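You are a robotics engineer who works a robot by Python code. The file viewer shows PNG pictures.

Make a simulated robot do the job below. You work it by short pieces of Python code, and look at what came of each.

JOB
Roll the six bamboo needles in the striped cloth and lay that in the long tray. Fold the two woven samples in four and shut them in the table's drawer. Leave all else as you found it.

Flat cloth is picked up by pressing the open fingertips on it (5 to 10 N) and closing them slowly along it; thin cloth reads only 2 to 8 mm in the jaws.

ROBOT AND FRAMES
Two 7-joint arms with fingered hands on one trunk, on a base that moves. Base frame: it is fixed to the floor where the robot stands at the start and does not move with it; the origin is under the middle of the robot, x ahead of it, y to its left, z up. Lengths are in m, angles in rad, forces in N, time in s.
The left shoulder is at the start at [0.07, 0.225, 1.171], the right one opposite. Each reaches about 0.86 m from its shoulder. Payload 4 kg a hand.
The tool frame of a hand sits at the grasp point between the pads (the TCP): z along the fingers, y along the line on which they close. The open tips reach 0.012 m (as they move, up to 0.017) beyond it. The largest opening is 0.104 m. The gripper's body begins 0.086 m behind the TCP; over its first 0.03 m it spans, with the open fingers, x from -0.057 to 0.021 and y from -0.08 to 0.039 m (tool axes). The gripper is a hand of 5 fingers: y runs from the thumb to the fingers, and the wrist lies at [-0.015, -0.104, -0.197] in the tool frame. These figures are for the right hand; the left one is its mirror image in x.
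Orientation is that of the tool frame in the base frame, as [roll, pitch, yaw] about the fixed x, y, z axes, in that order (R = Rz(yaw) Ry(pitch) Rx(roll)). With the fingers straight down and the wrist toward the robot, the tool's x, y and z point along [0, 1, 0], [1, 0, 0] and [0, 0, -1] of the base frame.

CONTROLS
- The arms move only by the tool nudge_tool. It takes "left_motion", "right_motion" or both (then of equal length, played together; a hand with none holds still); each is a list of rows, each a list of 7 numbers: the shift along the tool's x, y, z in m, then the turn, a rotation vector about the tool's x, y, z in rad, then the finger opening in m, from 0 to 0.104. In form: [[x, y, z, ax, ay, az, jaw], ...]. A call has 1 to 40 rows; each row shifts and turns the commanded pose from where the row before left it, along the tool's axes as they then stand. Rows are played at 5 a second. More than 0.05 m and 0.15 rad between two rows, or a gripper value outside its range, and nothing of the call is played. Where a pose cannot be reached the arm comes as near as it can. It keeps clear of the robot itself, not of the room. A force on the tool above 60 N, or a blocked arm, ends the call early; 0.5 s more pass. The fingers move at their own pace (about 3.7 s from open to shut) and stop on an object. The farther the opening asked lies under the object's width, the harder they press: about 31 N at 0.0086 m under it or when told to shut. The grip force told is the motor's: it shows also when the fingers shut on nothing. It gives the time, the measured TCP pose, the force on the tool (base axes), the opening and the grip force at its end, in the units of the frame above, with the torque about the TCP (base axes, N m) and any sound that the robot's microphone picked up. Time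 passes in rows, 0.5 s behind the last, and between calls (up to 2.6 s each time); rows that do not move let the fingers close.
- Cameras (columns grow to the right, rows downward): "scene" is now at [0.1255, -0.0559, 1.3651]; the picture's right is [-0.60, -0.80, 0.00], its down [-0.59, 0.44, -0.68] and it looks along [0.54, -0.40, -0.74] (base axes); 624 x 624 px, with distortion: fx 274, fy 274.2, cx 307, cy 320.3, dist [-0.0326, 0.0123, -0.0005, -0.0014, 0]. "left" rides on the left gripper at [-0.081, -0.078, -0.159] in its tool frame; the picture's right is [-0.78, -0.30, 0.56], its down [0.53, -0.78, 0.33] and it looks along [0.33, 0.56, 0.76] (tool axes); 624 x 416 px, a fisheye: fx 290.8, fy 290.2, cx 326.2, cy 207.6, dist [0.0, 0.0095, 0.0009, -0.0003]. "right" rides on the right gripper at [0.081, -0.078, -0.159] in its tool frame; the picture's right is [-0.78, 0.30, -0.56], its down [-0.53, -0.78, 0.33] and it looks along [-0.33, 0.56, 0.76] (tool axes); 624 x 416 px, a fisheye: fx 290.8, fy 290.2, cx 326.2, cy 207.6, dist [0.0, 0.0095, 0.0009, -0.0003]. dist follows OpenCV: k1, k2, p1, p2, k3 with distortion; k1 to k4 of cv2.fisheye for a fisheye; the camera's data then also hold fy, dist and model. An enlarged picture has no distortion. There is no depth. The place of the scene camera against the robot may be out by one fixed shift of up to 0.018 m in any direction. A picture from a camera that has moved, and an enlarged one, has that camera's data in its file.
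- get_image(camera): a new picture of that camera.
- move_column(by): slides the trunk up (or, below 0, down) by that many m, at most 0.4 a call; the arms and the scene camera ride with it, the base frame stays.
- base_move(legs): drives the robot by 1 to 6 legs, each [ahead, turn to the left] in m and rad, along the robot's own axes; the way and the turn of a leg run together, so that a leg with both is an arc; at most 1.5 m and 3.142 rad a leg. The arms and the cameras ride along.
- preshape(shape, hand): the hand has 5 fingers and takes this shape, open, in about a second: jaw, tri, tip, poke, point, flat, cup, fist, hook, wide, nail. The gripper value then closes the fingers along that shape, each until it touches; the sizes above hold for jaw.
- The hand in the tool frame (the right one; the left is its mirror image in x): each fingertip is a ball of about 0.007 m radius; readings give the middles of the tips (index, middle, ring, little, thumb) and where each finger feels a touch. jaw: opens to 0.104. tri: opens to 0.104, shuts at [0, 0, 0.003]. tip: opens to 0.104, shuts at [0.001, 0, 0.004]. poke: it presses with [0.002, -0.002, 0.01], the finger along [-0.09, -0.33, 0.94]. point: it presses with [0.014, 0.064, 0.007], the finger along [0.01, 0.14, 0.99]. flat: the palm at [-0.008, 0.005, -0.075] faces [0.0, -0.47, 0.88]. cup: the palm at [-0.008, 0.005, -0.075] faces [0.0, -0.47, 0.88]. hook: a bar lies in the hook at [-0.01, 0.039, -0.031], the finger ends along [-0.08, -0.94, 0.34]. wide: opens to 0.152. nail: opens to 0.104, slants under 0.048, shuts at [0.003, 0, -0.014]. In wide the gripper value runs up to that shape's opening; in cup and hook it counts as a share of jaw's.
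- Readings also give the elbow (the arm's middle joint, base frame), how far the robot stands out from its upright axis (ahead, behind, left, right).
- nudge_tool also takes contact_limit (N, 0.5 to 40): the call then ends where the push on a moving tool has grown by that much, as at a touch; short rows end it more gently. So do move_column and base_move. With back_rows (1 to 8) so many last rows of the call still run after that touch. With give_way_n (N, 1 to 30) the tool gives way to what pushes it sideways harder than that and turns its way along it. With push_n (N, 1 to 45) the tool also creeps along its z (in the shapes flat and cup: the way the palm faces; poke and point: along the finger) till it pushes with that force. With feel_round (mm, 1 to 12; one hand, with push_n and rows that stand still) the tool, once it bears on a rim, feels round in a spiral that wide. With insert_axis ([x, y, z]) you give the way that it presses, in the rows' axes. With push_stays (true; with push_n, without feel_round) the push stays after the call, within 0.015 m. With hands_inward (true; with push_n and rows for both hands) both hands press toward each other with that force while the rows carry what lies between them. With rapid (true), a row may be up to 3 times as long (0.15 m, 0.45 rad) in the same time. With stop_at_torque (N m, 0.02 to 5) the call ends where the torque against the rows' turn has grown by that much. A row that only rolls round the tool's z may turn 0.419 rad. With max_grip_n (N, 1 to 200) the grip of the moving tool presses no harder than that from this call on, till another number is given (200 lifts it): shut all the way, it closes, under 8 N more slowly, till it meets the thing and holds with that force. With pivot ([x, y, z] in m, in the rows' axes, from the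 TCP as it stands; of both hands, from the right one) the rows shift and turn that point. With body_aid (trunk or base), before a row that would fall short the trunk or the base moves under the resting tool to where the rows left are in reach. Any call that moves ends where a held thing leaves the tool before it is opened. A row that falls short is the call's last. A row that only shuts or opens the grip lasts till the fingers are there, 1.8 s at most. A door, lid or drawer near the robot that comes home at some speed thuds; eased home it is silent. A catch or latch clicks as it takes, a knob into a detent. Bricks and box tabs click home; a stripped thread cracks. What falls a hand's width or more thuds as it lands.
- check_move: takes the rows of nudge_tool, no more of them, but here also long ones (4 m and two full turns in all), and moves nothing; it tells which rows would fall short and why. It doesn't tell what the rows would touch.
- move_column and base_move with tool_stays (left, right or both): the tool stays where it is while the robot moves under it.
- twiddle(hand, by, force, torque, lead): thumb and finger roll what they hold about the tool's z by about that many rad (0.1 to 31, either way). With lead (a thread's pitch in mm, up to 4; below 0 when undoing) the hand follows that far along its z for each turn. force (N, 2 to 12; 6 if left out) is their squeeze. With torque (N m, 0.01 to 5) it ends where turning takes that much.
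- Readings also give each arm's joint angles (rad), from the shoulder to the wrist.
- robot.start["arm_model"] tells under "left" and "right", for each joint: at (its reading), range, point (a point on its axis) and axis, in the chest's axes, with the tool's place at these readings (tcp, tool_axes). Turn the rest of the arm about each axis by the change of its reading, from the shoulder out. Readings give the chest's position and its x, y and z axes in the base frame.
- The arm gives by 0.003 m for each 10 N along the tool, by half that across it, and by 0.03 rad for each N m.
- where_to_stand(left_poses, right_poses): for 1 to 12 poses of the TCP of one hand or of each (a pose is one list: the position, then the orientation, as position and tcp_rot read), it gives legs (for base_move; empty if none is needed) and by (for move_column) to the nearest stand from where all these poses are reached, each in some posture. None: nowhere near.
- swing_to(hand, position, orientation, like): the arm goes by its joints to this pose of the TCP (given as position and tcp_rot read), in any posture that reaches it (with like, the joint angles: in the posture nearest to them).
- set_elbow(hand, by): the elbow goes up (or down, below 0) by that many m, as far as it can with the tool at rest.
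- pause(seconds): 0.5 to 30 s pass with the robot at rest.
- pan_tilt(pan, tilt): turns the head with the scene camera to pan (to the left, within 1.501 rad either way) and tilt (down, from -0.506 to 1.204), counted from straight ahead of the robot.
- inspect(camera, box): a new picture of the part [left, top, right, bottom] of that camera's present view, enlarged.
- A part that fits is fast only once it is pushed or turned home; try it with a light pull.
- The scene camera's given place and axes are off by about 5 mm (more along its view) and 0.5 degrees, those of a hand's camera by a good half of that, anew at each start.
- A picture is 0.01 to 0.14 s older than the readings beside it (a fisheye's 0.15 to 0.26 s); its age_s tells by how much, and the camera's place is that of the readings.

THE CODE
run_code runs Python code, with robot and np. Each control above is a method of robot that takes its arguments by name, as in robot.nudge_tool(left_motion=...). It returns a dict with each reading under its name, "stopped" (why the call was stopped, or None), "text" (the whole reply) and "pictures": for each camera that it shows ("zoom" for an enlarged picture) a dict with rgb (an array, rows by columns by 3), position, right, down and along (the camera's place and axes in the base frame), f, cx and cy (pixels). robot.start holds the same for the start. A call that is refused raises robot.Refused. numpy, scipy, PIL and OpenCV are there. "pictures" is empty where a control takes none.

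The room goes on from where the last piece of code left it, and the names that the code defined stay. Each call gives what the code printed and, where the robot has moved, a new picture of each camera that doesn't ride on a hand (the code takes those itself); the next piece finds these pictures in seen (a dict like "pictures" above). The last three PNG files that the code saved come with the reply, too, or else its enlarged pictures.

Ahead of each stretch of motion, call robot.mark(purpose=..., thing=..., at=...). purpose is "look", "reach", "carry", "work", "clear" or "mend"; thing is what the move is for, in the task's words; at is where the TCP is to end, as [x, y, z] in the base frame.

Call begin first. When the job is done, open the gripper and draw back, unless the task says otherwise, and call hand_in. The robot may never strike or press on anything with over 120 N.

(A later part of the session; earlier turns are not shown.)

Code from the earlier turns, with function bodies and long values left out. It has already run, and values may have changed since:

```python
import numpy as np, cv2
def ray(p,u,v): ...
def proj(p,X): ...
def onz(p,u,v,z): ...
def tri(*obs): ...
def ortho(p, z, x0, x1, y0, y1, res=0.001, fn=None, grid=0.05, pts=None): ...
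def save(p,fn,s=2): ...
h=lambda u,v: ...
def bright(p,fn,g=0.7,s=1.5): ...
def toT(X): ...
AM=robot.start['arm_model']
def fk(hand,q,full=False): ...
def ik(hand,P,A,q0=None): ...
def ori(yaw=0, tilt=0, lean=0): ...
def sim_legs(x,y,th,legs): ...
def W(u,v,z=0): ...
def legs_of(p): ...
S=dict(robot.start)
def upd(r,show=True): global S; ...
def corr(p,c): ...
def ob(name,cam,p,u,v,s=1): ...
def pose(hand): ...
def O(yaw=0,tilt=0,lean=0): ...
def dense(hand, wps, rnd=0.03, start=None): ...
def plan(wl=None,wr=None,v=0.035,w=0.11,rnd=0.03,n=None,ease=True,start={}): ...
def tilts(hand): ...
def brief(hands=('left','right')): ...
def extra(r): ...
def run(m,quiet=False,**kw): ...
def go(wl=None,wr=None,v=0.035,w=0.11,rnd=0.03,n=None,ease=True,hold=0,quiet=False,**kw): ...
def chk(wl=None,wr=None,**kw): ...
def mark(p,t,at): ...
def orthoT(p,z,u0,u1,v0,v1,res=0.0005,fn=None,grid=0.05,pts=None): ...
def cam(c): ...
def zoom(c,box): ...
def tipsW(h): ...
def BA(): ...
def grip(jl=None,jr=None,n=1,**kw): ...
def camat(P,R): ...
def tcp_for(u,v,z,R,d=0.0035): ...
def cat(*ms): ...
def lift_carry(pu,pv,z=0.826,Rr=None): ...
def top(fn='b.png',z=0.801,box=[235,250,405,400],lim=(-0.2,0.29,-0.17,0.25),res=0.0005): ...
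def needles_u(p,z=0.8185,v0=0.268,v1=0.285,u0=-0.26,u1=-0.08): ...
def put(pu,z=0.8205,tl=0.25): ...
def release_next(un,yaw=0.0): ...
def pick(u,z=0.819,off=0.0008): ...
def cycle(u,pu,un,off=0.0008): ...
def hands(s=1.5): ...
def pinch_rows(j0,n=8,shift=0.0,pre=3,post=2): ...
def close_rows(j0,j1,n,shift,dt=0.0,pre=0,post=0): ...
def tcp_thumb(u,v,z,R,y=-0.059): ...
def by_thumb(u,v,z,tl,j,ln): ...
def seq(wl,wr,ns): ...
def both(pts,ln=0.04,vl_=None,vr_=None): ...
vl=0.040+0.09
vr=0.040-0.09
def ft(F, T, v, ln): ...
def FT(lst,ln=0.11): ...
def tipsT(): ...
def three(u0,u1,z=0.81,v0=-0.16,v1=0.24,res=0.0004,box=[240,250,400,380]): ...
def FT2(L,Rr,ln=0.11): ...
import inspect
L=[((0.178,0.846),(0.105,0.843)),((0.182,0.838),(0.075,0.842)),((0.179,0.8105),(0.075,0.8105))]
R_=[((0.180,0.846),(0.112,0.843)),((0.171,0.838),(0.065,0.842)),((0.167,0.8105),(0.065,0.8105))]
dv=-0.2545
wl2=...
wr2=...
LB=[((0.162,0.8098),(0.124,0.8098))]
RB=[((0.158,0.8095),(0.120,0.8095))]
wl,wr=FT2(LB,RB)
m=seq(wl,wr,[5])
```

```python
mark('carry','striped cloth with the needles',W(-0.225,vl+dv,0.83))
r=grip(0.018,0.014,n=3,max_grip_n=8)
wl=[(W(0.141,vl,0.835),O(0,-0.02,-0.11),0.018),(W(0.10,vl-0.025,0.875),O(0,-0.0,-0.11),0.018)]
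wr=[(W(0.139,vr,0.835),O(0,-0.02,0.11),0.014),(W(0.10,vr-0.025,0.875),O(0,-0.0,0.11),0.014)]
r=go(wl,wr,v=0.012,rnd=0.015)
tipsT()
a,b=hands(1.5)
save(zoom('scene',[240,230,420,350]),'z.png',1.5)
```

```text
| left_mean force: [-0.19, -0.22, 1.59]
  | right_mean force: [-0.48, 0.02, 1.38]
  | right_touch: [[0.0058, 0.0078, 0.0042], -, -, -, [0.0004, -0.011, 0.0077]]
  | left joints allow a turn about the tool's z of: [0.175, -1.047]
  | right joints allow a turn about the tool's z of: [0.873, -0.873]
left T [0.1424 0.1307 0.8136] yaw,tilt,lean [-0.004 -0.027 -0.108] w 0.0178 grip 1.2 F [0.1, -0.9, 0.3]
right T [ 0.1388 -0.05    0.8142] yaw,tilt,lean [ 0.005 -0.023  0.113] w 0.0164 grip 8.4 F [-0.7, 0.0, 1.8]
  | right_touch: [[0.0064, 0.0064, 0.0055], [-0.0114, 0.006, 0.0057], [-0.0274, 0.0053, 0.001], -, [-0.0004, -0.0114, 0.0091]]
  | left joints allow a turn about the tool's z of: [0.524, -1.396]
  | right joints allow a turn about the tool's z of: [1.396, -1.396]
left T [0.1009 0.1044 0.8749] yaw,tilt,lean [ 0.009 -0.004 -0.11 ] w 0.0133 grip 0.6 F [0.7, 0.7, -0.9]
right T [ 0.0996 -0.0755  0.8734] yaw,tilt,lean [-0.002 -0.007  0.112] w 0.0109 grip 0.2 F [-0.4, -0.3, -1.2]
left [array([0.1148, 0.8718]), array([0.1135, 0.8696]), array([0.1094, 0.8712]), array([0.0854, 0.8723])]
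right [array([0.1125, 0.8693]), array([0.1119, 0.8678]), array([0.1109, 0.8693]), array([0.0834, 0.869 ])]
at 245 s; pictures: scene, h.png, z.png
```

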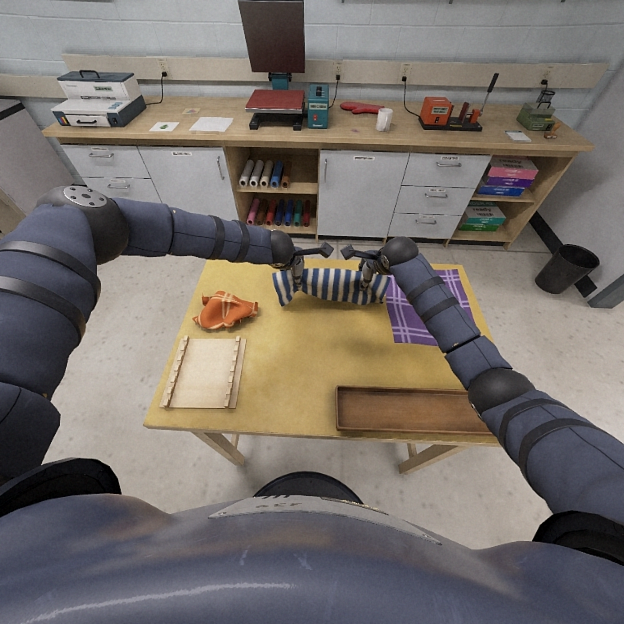

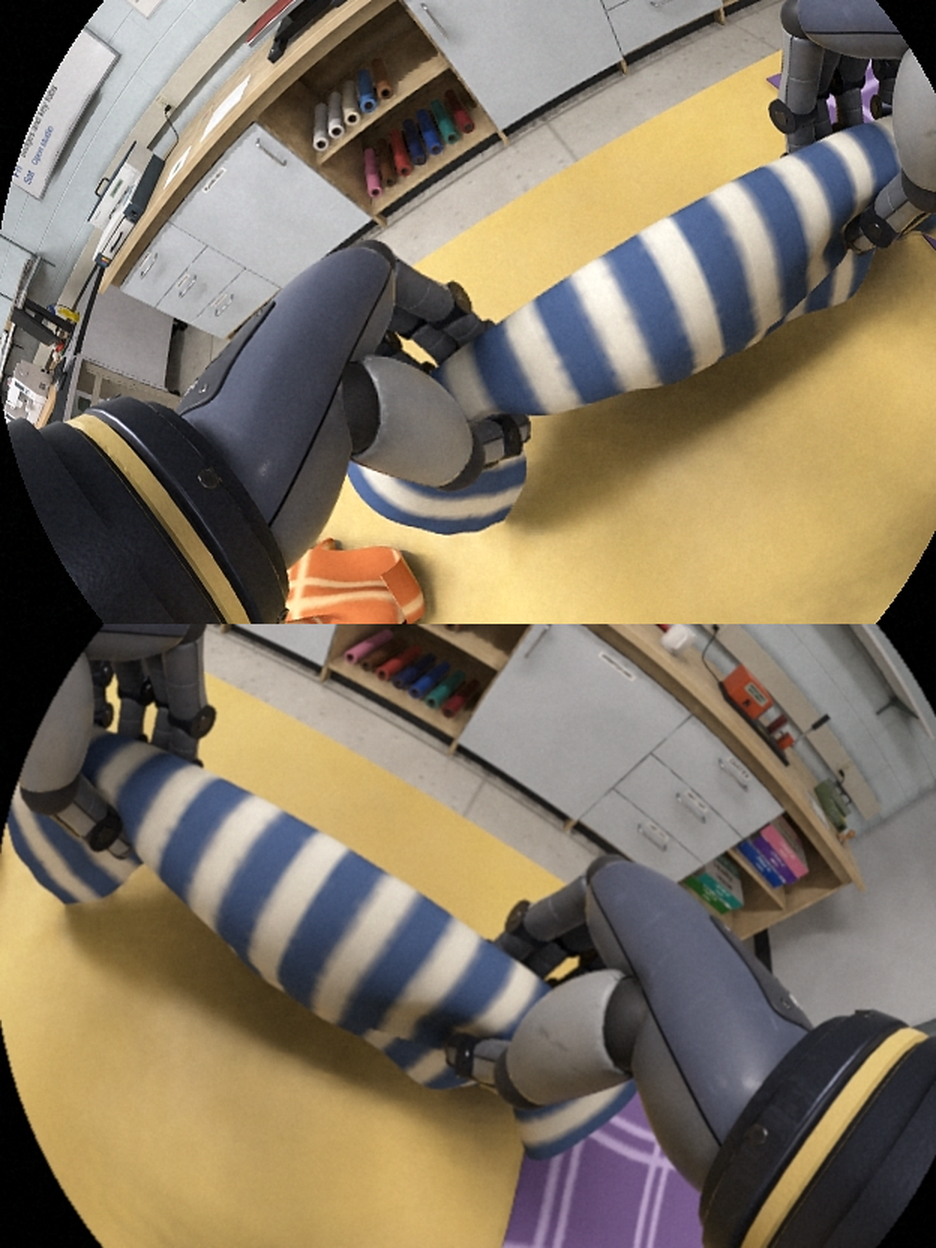

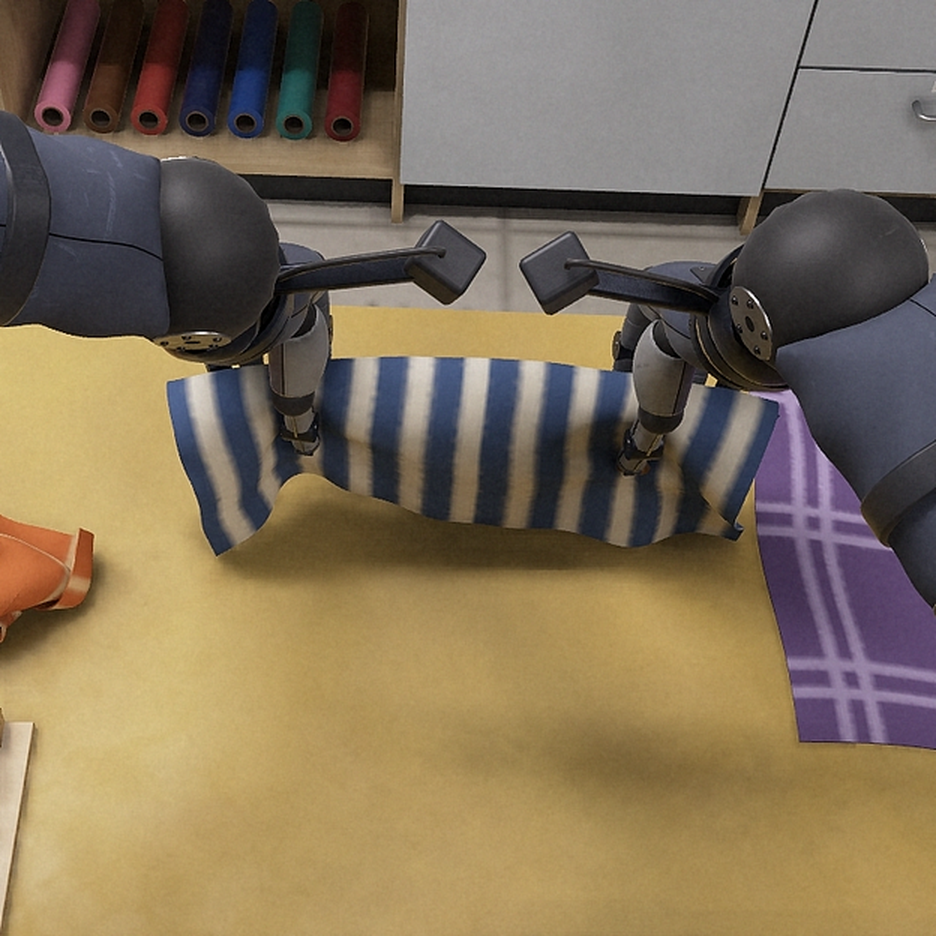

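```python
wl=[(W(0.0,vl-0.12,0.90),O(0,0,-0.11),0.016),(W(-0.17,vl+dv,0.895),O(0,0,-0.11),0.016),(W(-0.20,vl+dv,0.875),O(0,0,-0.11),0.016)]
wr=[(W(0.0,vr-0.12,0.90),O(0,0,0.11),0.014),(W(-0.17,vr+dv,0.895),O(0,0,0.11),0.014),(W(-0.20,vr+dv,0.875),O(0,0,0.11),0.014)]
chk(wl,wr)
r=go(wl,wr,v=0.022,rnd=0.04)
tipsT()
a,b=hands(1.5)
save(zoom('scene',[310,310,550,470]),'z.png',1.5)
three(-0.32,-0.12,z=0.815,v0=-0.46,v1=0.02,res=0.0005,box=[310,310,550,470])
```

```text
every row is in reach
left fingertips at the last pose, as now bent (base frame): [[0.524, -0.456, 0.873], [0.527, -0.439, 0.871], [0.526, -0.422, 0.873], [0.53, -0.406, 0.884], [0.497, -0.445, 0.874]]
right fingertips at the last pose, as now bent (base frame): [[0.494, -0.621, 0.873], [0.491, -0.638, 0.871], [0.486, -0.654, 0.873], [0.481, -0.67, 0.884], [0.465, -0.622, 0.873]]
  | right_touch: [-, -, [-0.0272, 0.0042, 0.0024], -, [-0.0018, -0.011, 0.0085]]
  | left joints allow a turn about the tool's z of: [2.618, -0.698]
  | right joints allow a turn about the tool's z of: [1.222, -0.524]
left T [-0.2012 -0.1235  0.8767] yaw,tilt,lean [-0.008  0.006 -0.112] w 0.0161 grip 0.1 F [0.4, -0.5, -0.4]
right T [-0.2    -0.3042  0.8767] yaw,tilt,lean [-0.001  0.     0.106] w 0.0105 grip 0.9 F [0.3, 0.0, -1.5]
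left [array([-0.1866,  0.8732]), array([-0.1853,  0.8705]), array([-0.1852,  0.8734]), array([-0.2179,  0.8745])]
right [array([-0.1871,  0.8725]), array([-0.1878,  0.871 ]), array([-0.1904,  0.8718]), array([-0.2168,  0.8722])]
at 255 s; pictures: scene, h.png, z.png, a.png
```

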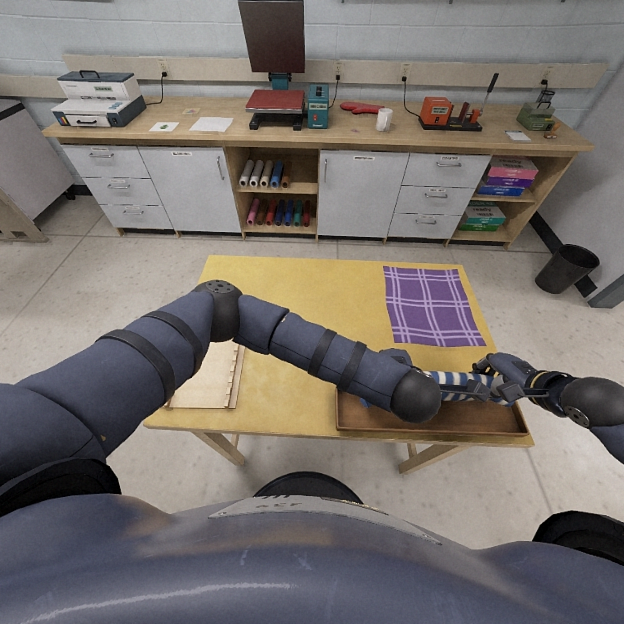

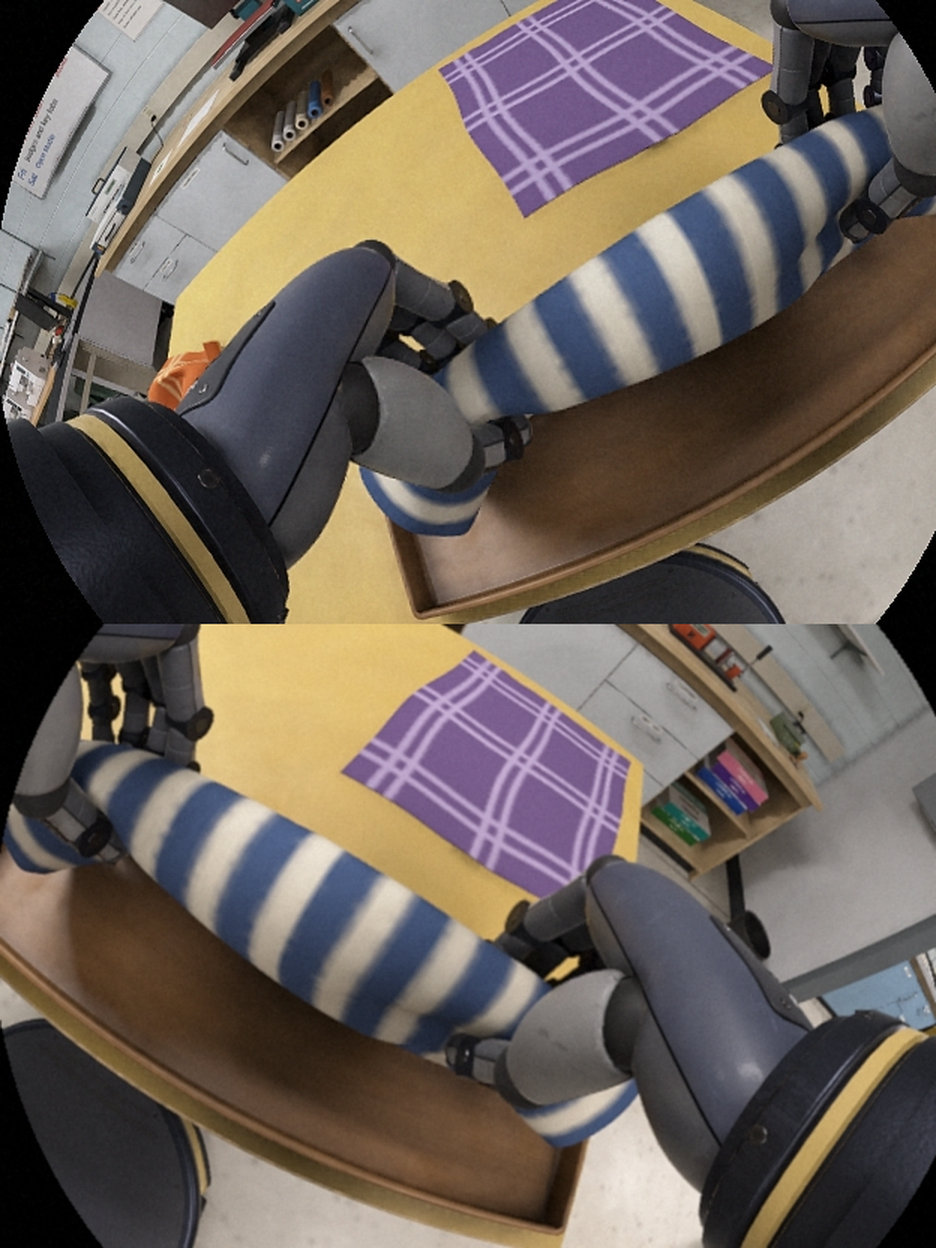

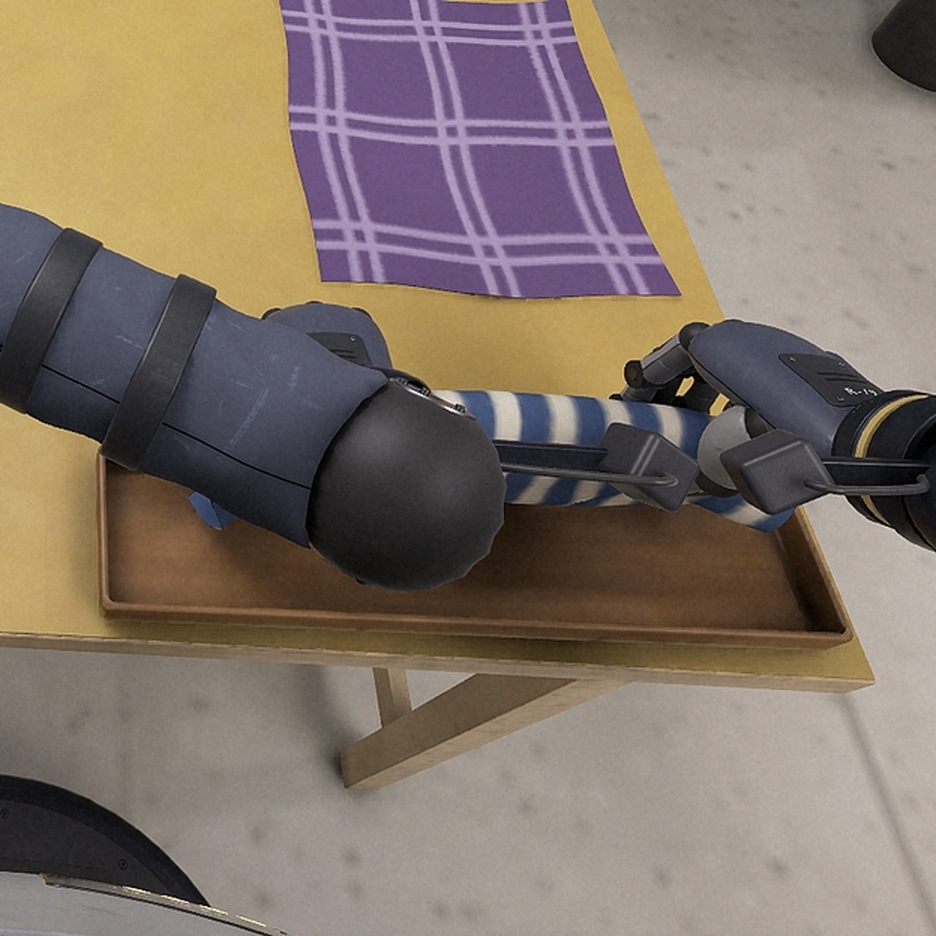

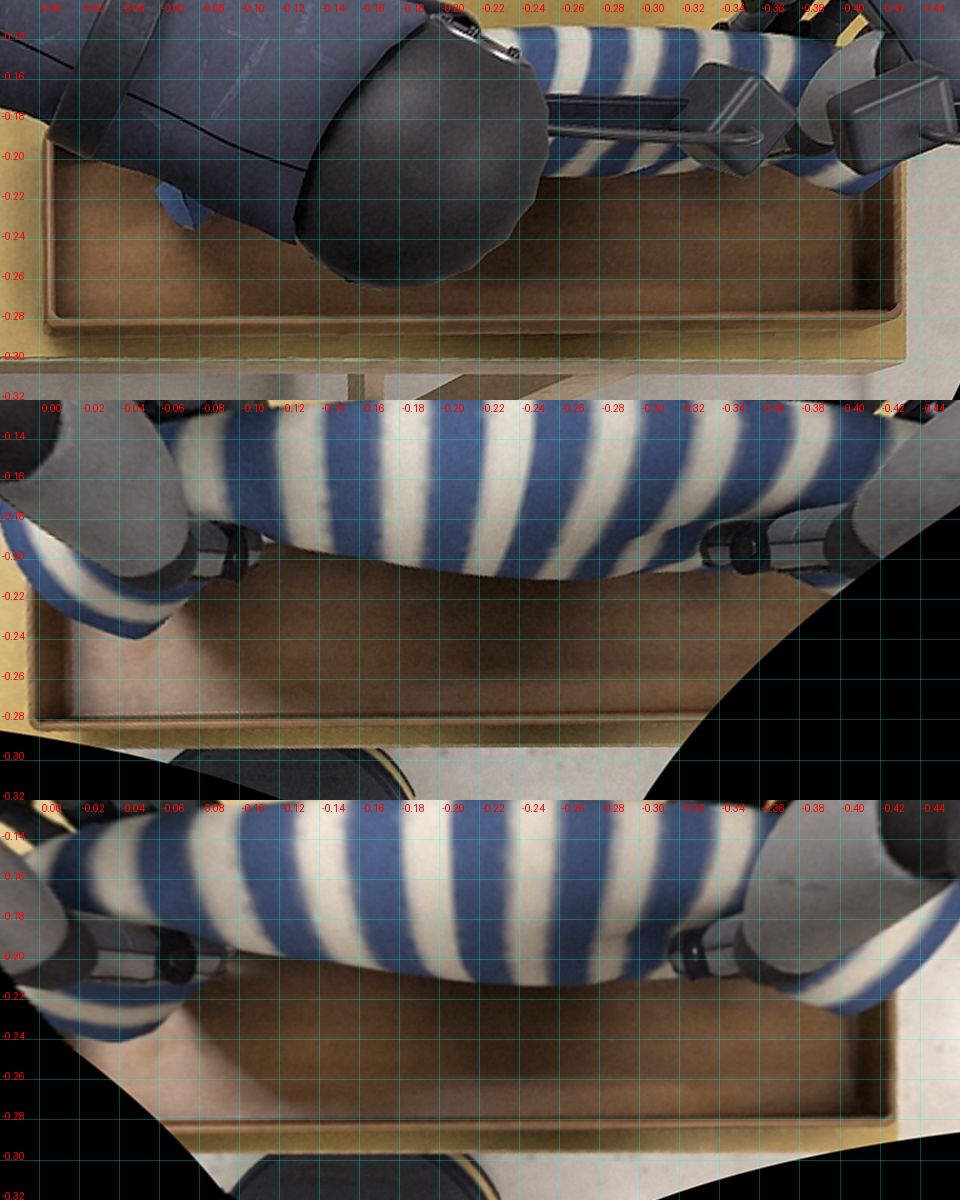

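```python
wl=[(W(-0.215,vl+dv,0.852),O(0,0,-0.11),0.016),(W(-0.230,vl+dv,0.835),O(0,0,-0.11),0.016),(W(-0.230,vl+dv,0.825),O(0,0,-0.11),0.016)]
wr=[(W(-0.215,vr+dv,0.852),O(0,0,0.11),0.014),(W(-0.230,vr+dv,0.835),O(0,0,0.11),0.014),(W(-0.230,vr+dv,0.825),O(0,0,0.11),0.014)]
mark('carry','striped cloth with the needles',wl[-1][0])
r=go(wl,wr,v=0.008,rnd=0.008)
tipsT()
a,b=hands(1.5)
three(-0.32,-0.12,z=0.823,v0=-0.46,v1=0.02,res=0.0005,box=[310,310,550,470])
```

```text
| right_touch: [-, -, [-0.0272, 0.0038, 0.0022], -, [-0.0006, -0.0084, 0.0067]]
  | left joints allow a turn about the tool's z of: [2.618, -0.349]
  | right joints allow a turn about the tool's z of: [1.92, -0.524]
left T [-0.2299 -0.1248  0.8243] yaw,tilt,lean [-0.    -0.002 -0.108] w 0.015 grip 0.0 F [0.6, 0.0, -0.3]
right T [-0.2303 -0.304   0.8257] yaw,tilt,lean [-0.003  0.     0.105] w 0.0105 grip 0.3 F [-1.8, -0.5, 0.3]
left [array([-0.2152,  0.8209]), array([-0.214 ,  0.8183]), array([-0.2141,  0.8212]), array([-0.2466,  0.822 ])]
right [array([-0.2174,  0.8215]), array([-0.218 ,  0.8201]), array([-0.2204,  0.8233]), array([-0.2466,  0.8212])]
at 261 s; pictures: scene, h.png, a.png
```

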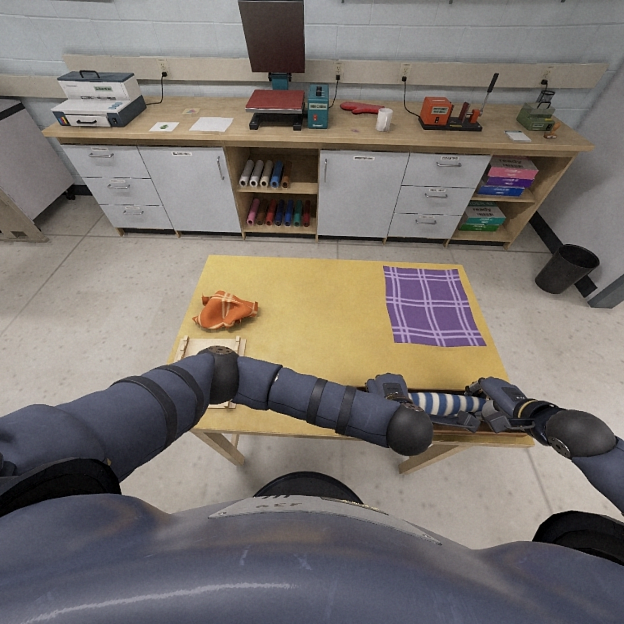

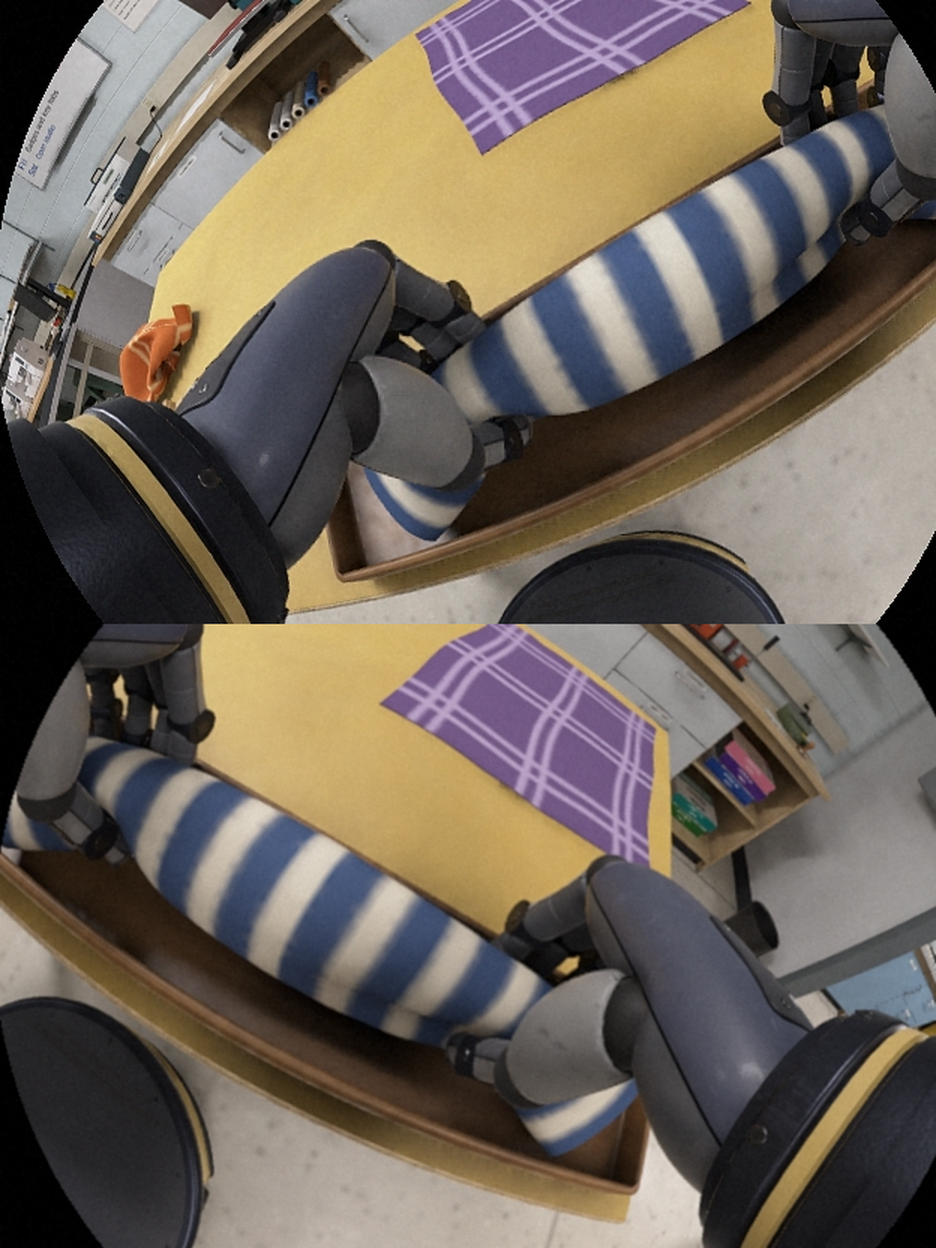

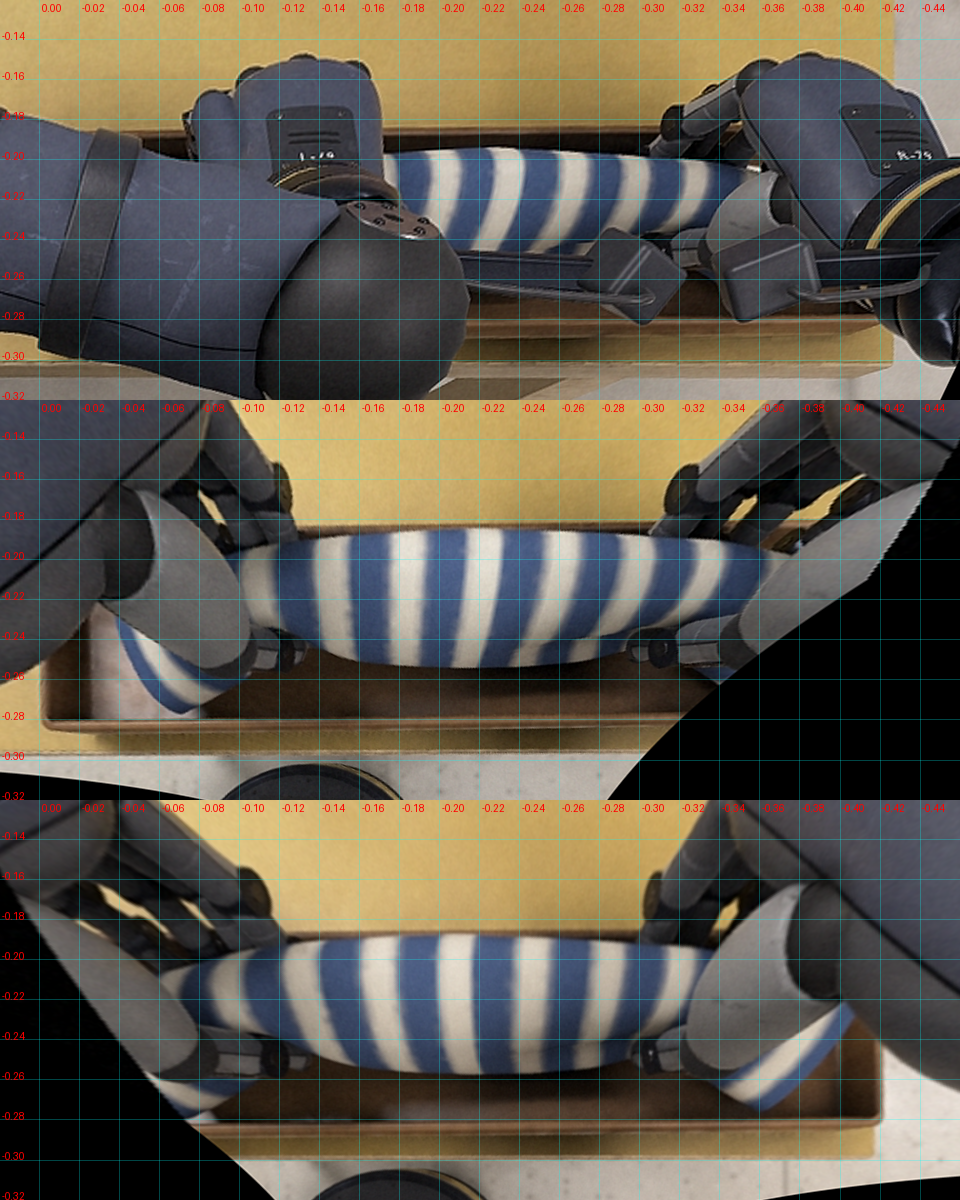

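```python
pts=[(-0.233,0.826,0,0.040),(-0.233,0.832,0,0.056),(-0.233,0.843,0,0.076),(-0.233,0.865,0,0.085),(-0.20,0.93,0,0.085)]
wl,wr=both(pts,ln=0.11,vl_=vl+dv,vr_=vr+dv)
mark('clear','striped cloth with the needles',wl[-1][0])
r=run(seq(wl,wr,[5,3,4,3,4]))
tipsT()
a,b=hands(1.5)
three(-0.32,-0.12,z=0.823,v0=-0.46,v1=0.02,res=0.0005,box=[310,310,550,470])
```

```text
| left joints allow a turn about the tool's z of: [3.665, -0.873]
  | right joints allow a turn about the tool's z of: [2.094, -3.665]
left T [-0.1998 -0.1237  0.9301] yaw,tilt,lean [-0.    -0.002 -0.11 ] w 0.0843 grip 0.0 F [0.1, -0.1, -0.3]
right T [-0.1996 -0.3057  0.9301] yaw,tilt,lean [0.006 0.    0.115] w 0.0861 grip 0.0 F [-0.5, 0.1, -1.3]
left [array([-0.1489,  0.9268]), array([-0.1512,  0.9252]), array([-0.1499,  0.9262]), array([-0.2506,  0.9267])]
right [array([-0.1498,  0.9271]), array([-0.1493,  0.9247]), array([-0.1499,  0.9271]), array([-0.251 ,  0.9268])]
at 265 s; pictures: scene, h.png, a.png
```

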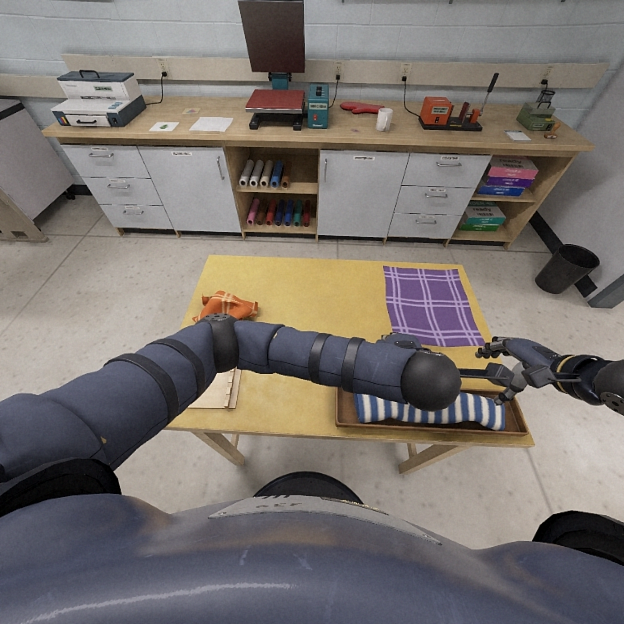

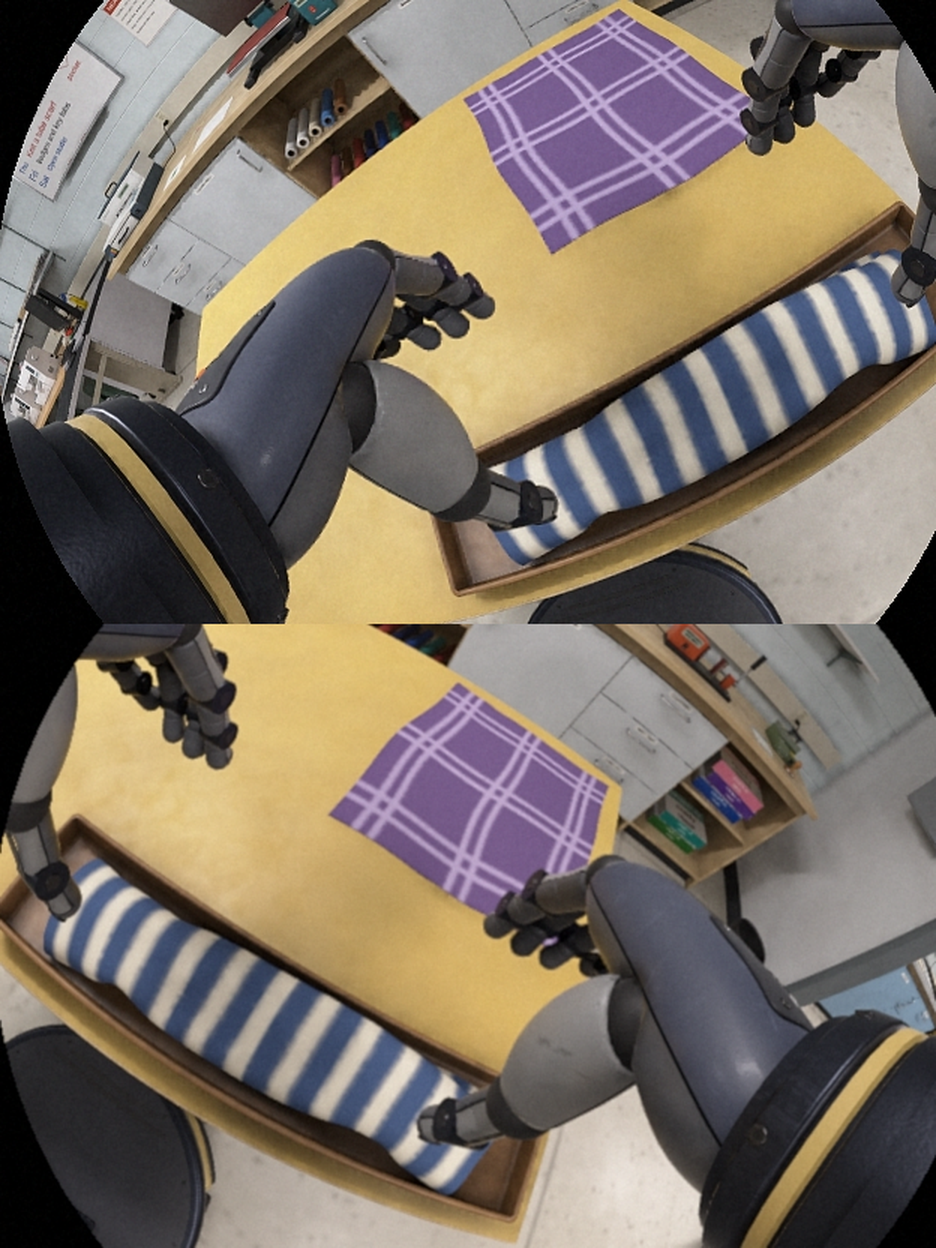

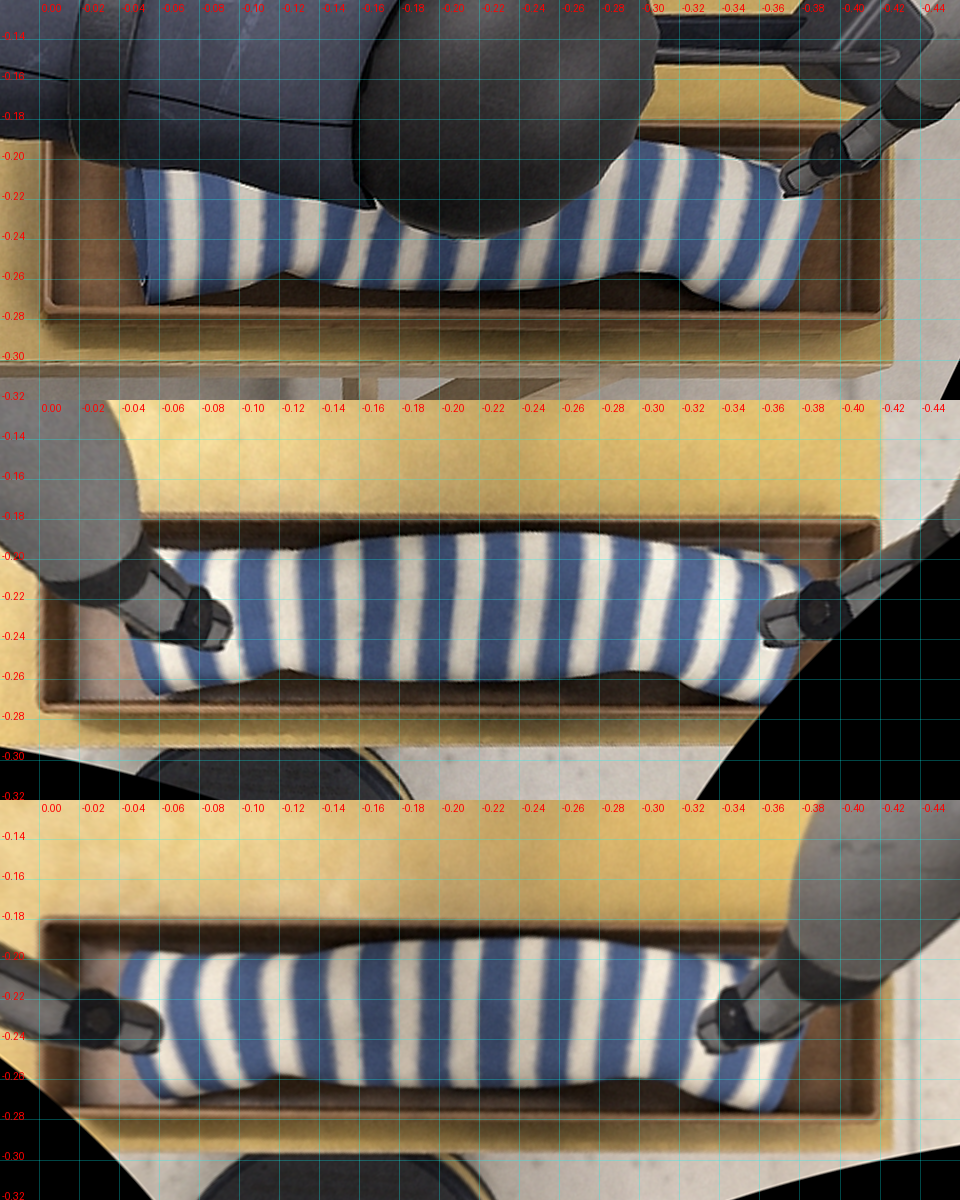

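```python
pz=zoom('scene',[180,265,280,345]); save(pz,'z.png',1.5)
OR=[pz]
p=cam('scene')
orthoT(zoom('scene',[370,250,500,360]),0.802,-0.08,0.31,-0.47,-0.12,res=0.0005,fn='a.png',grid=0.02)
orthoT(p,0.0,-1.0,1.6,-2.0,1.6,res=0.004,fn='b.png',grid=0.2)
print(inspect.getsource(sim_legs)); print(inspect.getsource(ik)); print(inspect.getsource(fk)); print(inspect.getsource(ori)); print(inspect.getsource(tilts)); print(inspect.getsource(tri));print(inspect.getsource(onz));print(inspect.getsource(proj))
print(robot.start['arm_model']['right'])
```

```text
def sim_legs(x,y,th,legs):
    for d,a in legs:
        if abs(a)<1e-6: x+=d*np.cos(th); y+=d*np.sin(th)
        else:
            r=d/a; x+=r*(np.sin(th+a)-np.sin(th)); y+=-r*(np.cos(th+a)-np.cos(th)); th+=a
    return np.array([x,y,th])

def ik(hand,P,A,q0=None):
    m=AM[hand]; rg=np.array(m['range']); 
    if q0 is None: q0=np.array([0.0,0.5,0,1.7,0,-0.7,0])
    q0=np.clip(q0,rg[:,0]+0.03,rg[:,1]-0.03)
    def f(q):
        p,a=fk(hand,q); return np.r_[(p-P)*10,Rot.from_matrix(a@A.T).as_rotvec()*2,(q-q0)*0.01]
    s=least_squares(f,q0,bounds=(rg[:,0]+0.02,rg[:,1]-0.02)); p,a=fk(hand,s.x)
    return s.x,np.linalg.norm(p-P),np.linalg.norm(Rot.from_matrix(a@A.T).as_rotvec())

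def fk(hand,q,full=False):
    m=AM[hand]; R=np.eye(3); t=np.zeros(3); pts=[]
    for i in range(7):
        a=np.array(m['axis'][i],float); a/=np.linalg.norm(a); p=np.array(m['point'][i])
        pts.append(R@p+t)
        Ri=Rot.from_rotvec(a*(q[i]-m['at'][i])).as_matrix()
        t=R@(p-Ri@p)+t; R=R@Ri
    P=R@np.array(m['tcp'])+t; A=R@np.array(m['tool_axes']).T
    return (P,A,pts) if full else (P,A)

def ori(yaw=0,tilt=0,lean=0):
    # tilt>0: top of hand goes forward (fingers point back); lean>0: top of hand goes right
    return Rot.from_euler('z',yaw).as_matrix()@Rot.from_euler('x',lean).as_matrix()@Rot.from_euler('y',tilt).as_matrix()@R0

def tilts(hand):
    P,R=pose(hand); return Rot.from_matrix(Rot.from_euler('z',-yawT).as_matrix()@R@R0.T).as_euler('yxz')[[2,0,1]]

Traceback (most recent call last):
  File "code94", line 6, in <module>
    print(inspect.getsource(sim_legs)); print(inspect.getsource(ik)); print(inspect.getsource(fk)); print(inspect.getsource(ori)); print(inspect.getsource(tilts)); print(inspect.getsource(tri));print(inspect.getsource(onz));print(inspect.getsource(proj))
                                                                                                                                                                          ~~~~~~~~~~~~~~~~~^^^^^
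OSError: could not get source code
at 265 s; pictures: z.png, a.png, b.png
```

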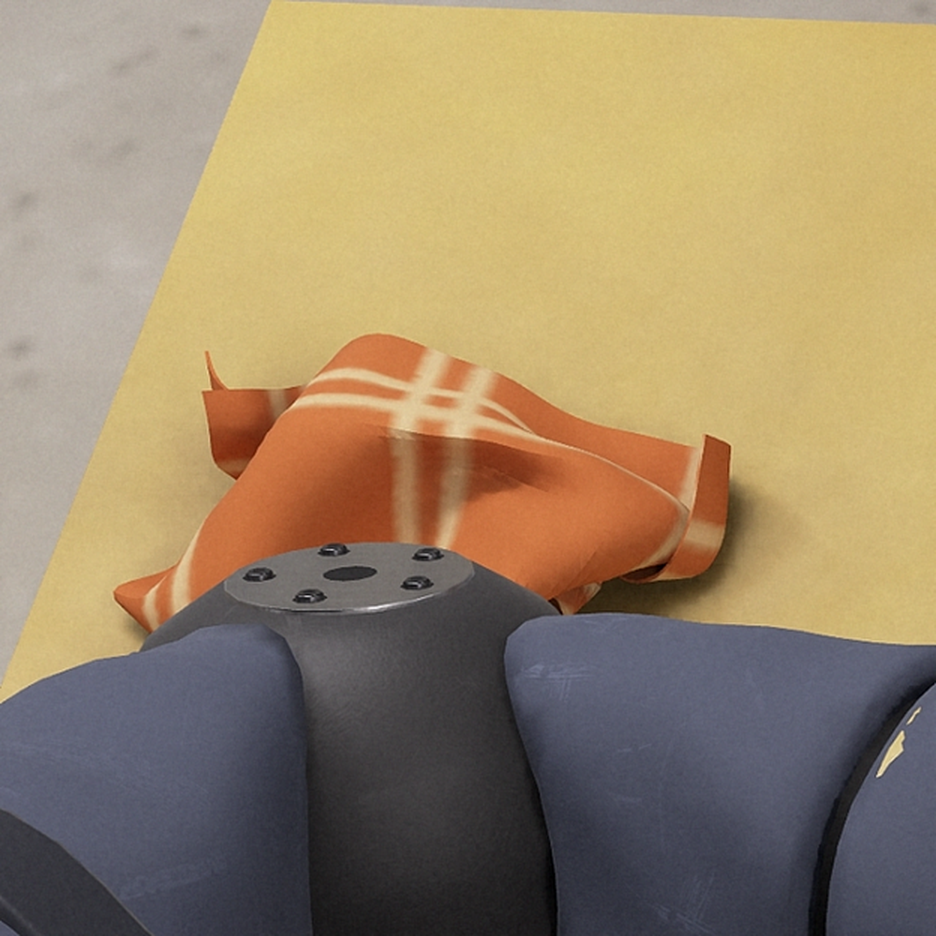

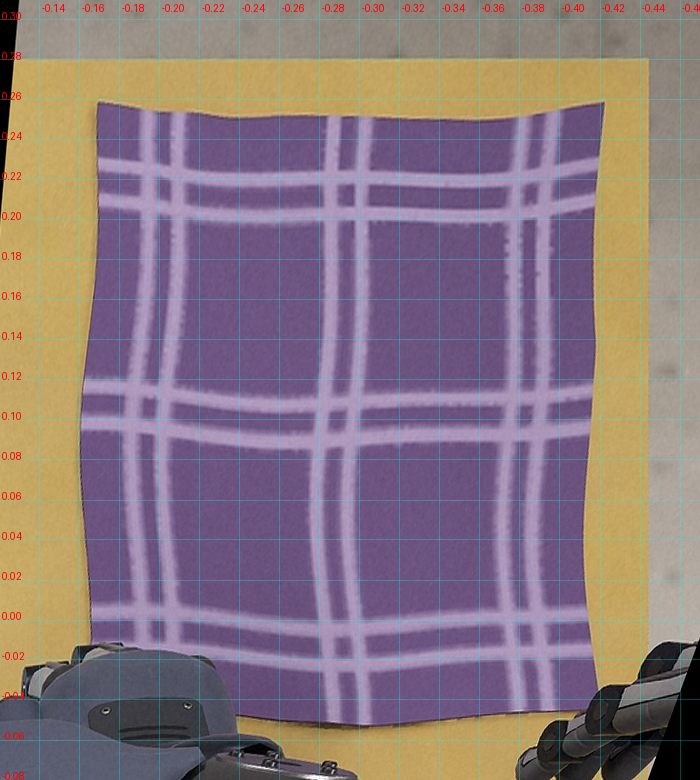

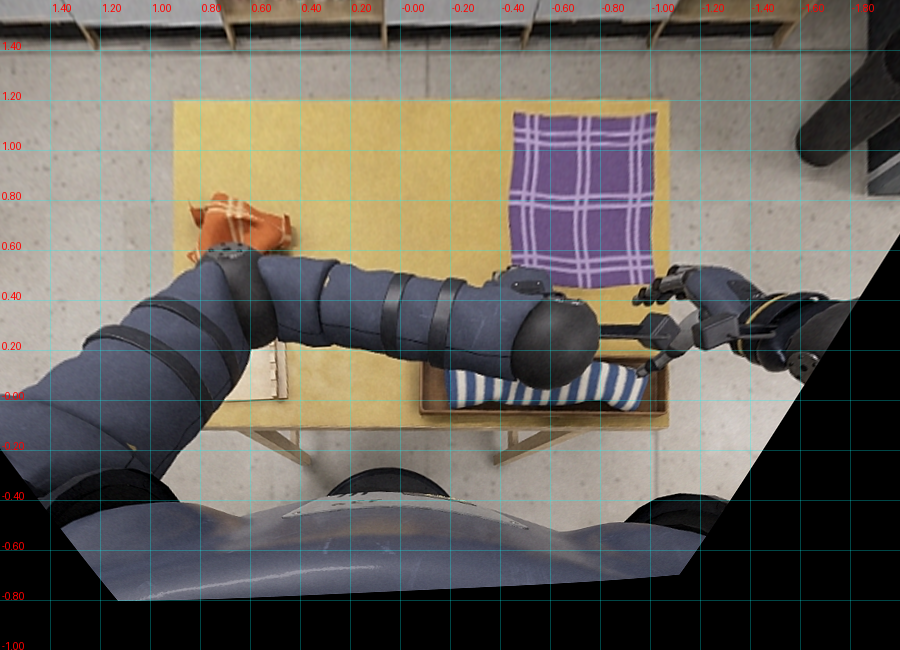

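```python
for h in ('left','right'):
    m=AM[h]
    print(h); 
    for k in m: print(k,np.round(np.array(m[k]),3).tolist())
    print(S[h+'_joint angles'],S[h+'_elbow'])
print(S['chest position'],S['chest axes'],S['trunk travel left (down, up)'])
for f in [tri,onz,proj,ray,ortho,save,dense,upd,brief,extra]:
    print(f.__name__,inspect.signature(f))
```

```text
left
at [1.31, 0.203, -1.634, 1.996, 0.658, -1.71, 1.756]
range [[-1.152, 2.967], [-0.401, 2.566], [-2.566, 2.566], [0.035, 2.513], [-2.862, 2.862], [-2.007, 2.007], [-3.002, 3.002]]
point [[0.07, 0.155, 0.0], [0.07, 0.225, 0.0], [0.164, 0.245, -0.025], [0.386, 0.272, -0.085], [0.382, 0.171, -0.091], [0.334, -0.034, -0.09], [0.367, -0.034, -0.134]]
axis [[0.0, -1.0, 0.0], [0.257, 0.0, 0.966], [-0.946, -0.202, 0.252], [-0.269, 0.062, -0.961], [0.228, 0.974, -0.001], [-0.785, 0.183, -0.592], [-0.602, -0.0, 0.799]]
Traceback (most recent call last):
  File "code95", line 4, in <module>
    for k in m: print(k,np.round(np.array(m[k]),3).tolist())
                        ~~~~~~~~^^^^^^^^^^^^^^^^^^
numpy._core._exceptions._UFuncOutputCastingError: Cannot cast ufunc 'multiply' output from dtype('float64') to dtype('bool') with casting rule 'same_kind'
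at 265 s; pictures: none, as the robot has not moved
```

```python
for h in ('left','right'):
    m=AM[h]
    print(h,m); 
    print(S[h+'_joint angles'],S[h+'_elbow'])
print(S['chest position'],S['chest axes'],S['trunk travel left (down, up)'])
```

```text
left {'at': [1.31039, 0.20298, -1.63415, 1.99613, 0.65816, -1.7099, 1.75563], 'range': [[-1.15192, 2.96706], [-0.40143, 2.56563], [-2.56563, 2.56563], [0.03491, 2.51327], [-2.86234, 2.86234], [-2.00713, 2.00713], [-3.00197, 3.00197]], 'point': [[0.0699, 0.1552, 0.0001], [0.0699, 0.2252, 0.0], [0.1636, 0.2451, -0.0249], [0.3858, 0.2721, -0.0854], [0.3818, 0.1711, -0.0908], [0.3337, -0.0341, -0.0905], [0.3668, -0.0341, -0.1344]], 'axis': [[0.0, -1.0, 0.0001], [0.2573, 0.0001, 0.9663], [-0.9465, -0.2015, 0.252], [-0.2691, 0.0619, -0.9611], [0.2284, 0.9736, -0.0013], [-0.7852, 0.1834, -0.5915], [-0.6017, -0.0003, 0.7987]], 'slides': [False, False, False, False, False, False, False], 'tcp': [0.4381, -0.0491, -0.2878], 'tool_axes': [[-0.0004, 1.0, 0.0], [1.0, 0.0004, -0.0001], [-0.0001, 0.0, -1.0]]}
[0.941, -0.106, -1.524, 1.831, 0.298, -1.873, 1.73] [0.546, -0.119, 1.058]
right {'at': [-0.84858, 0.51173, 0.73409, 2.32827, 0.91176, -1.07774, -0.09931], 'range': [[-1.15192, 2.96706], [-0.40143, 2.56563], [-2.56563, 2.56563], [0.03491, 2.51327], [-2.86234, 2.86234], [-2.00713, 2.00713], [-3.00197, 3.00197]], 'point': [[0.0699, -0.1548, 0.0001], [0.0699, -0.2248, 0.0001], [0.0051, -0.2733, -0.057], [-0.1313, -0.3981, -0.1969], [-0.0329, -0.422, -0.1952], [0.1747, -0.4405, -0.1638], [0.2078, -0.4405, -0.2077]], 'axis': [[0.0, -1.0, 0.0001], [-0.6611, 0.0001, 0.7503], [-0.6542, -0.4898, -0.5764], [-0.1701, -0.6473, 0.743], [0.9849, -0.0879, 0.1489], [-0.0796, -0.995, -0.0609], [0.6013, 0.0008, -0.799]], 'slides': [False, False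, False, False, False, False, False], 'tcp': [0.279, -0.4253, -0.3611], 'tool_axes': [[0.0003, 1.0, 0.0012], [1.0, -0.0003, -0.0006], [-0.0006, 0.0012, -1.0]]}
[-0.677, 1.168, 0.367, 2.328, 0.834, -0.937, 0.646] [0.073, -0.731, 1.142]
[0.1829, -0.2112, 1.2497] [[0.9754, -0.2204, -0.0003], [0.2204, 0.9754, 0.0001], [0.0002, -0.0002, 1.0]] [-0.745, 0.195]
at 265 s; pictures: none, as the robot has not moved
```

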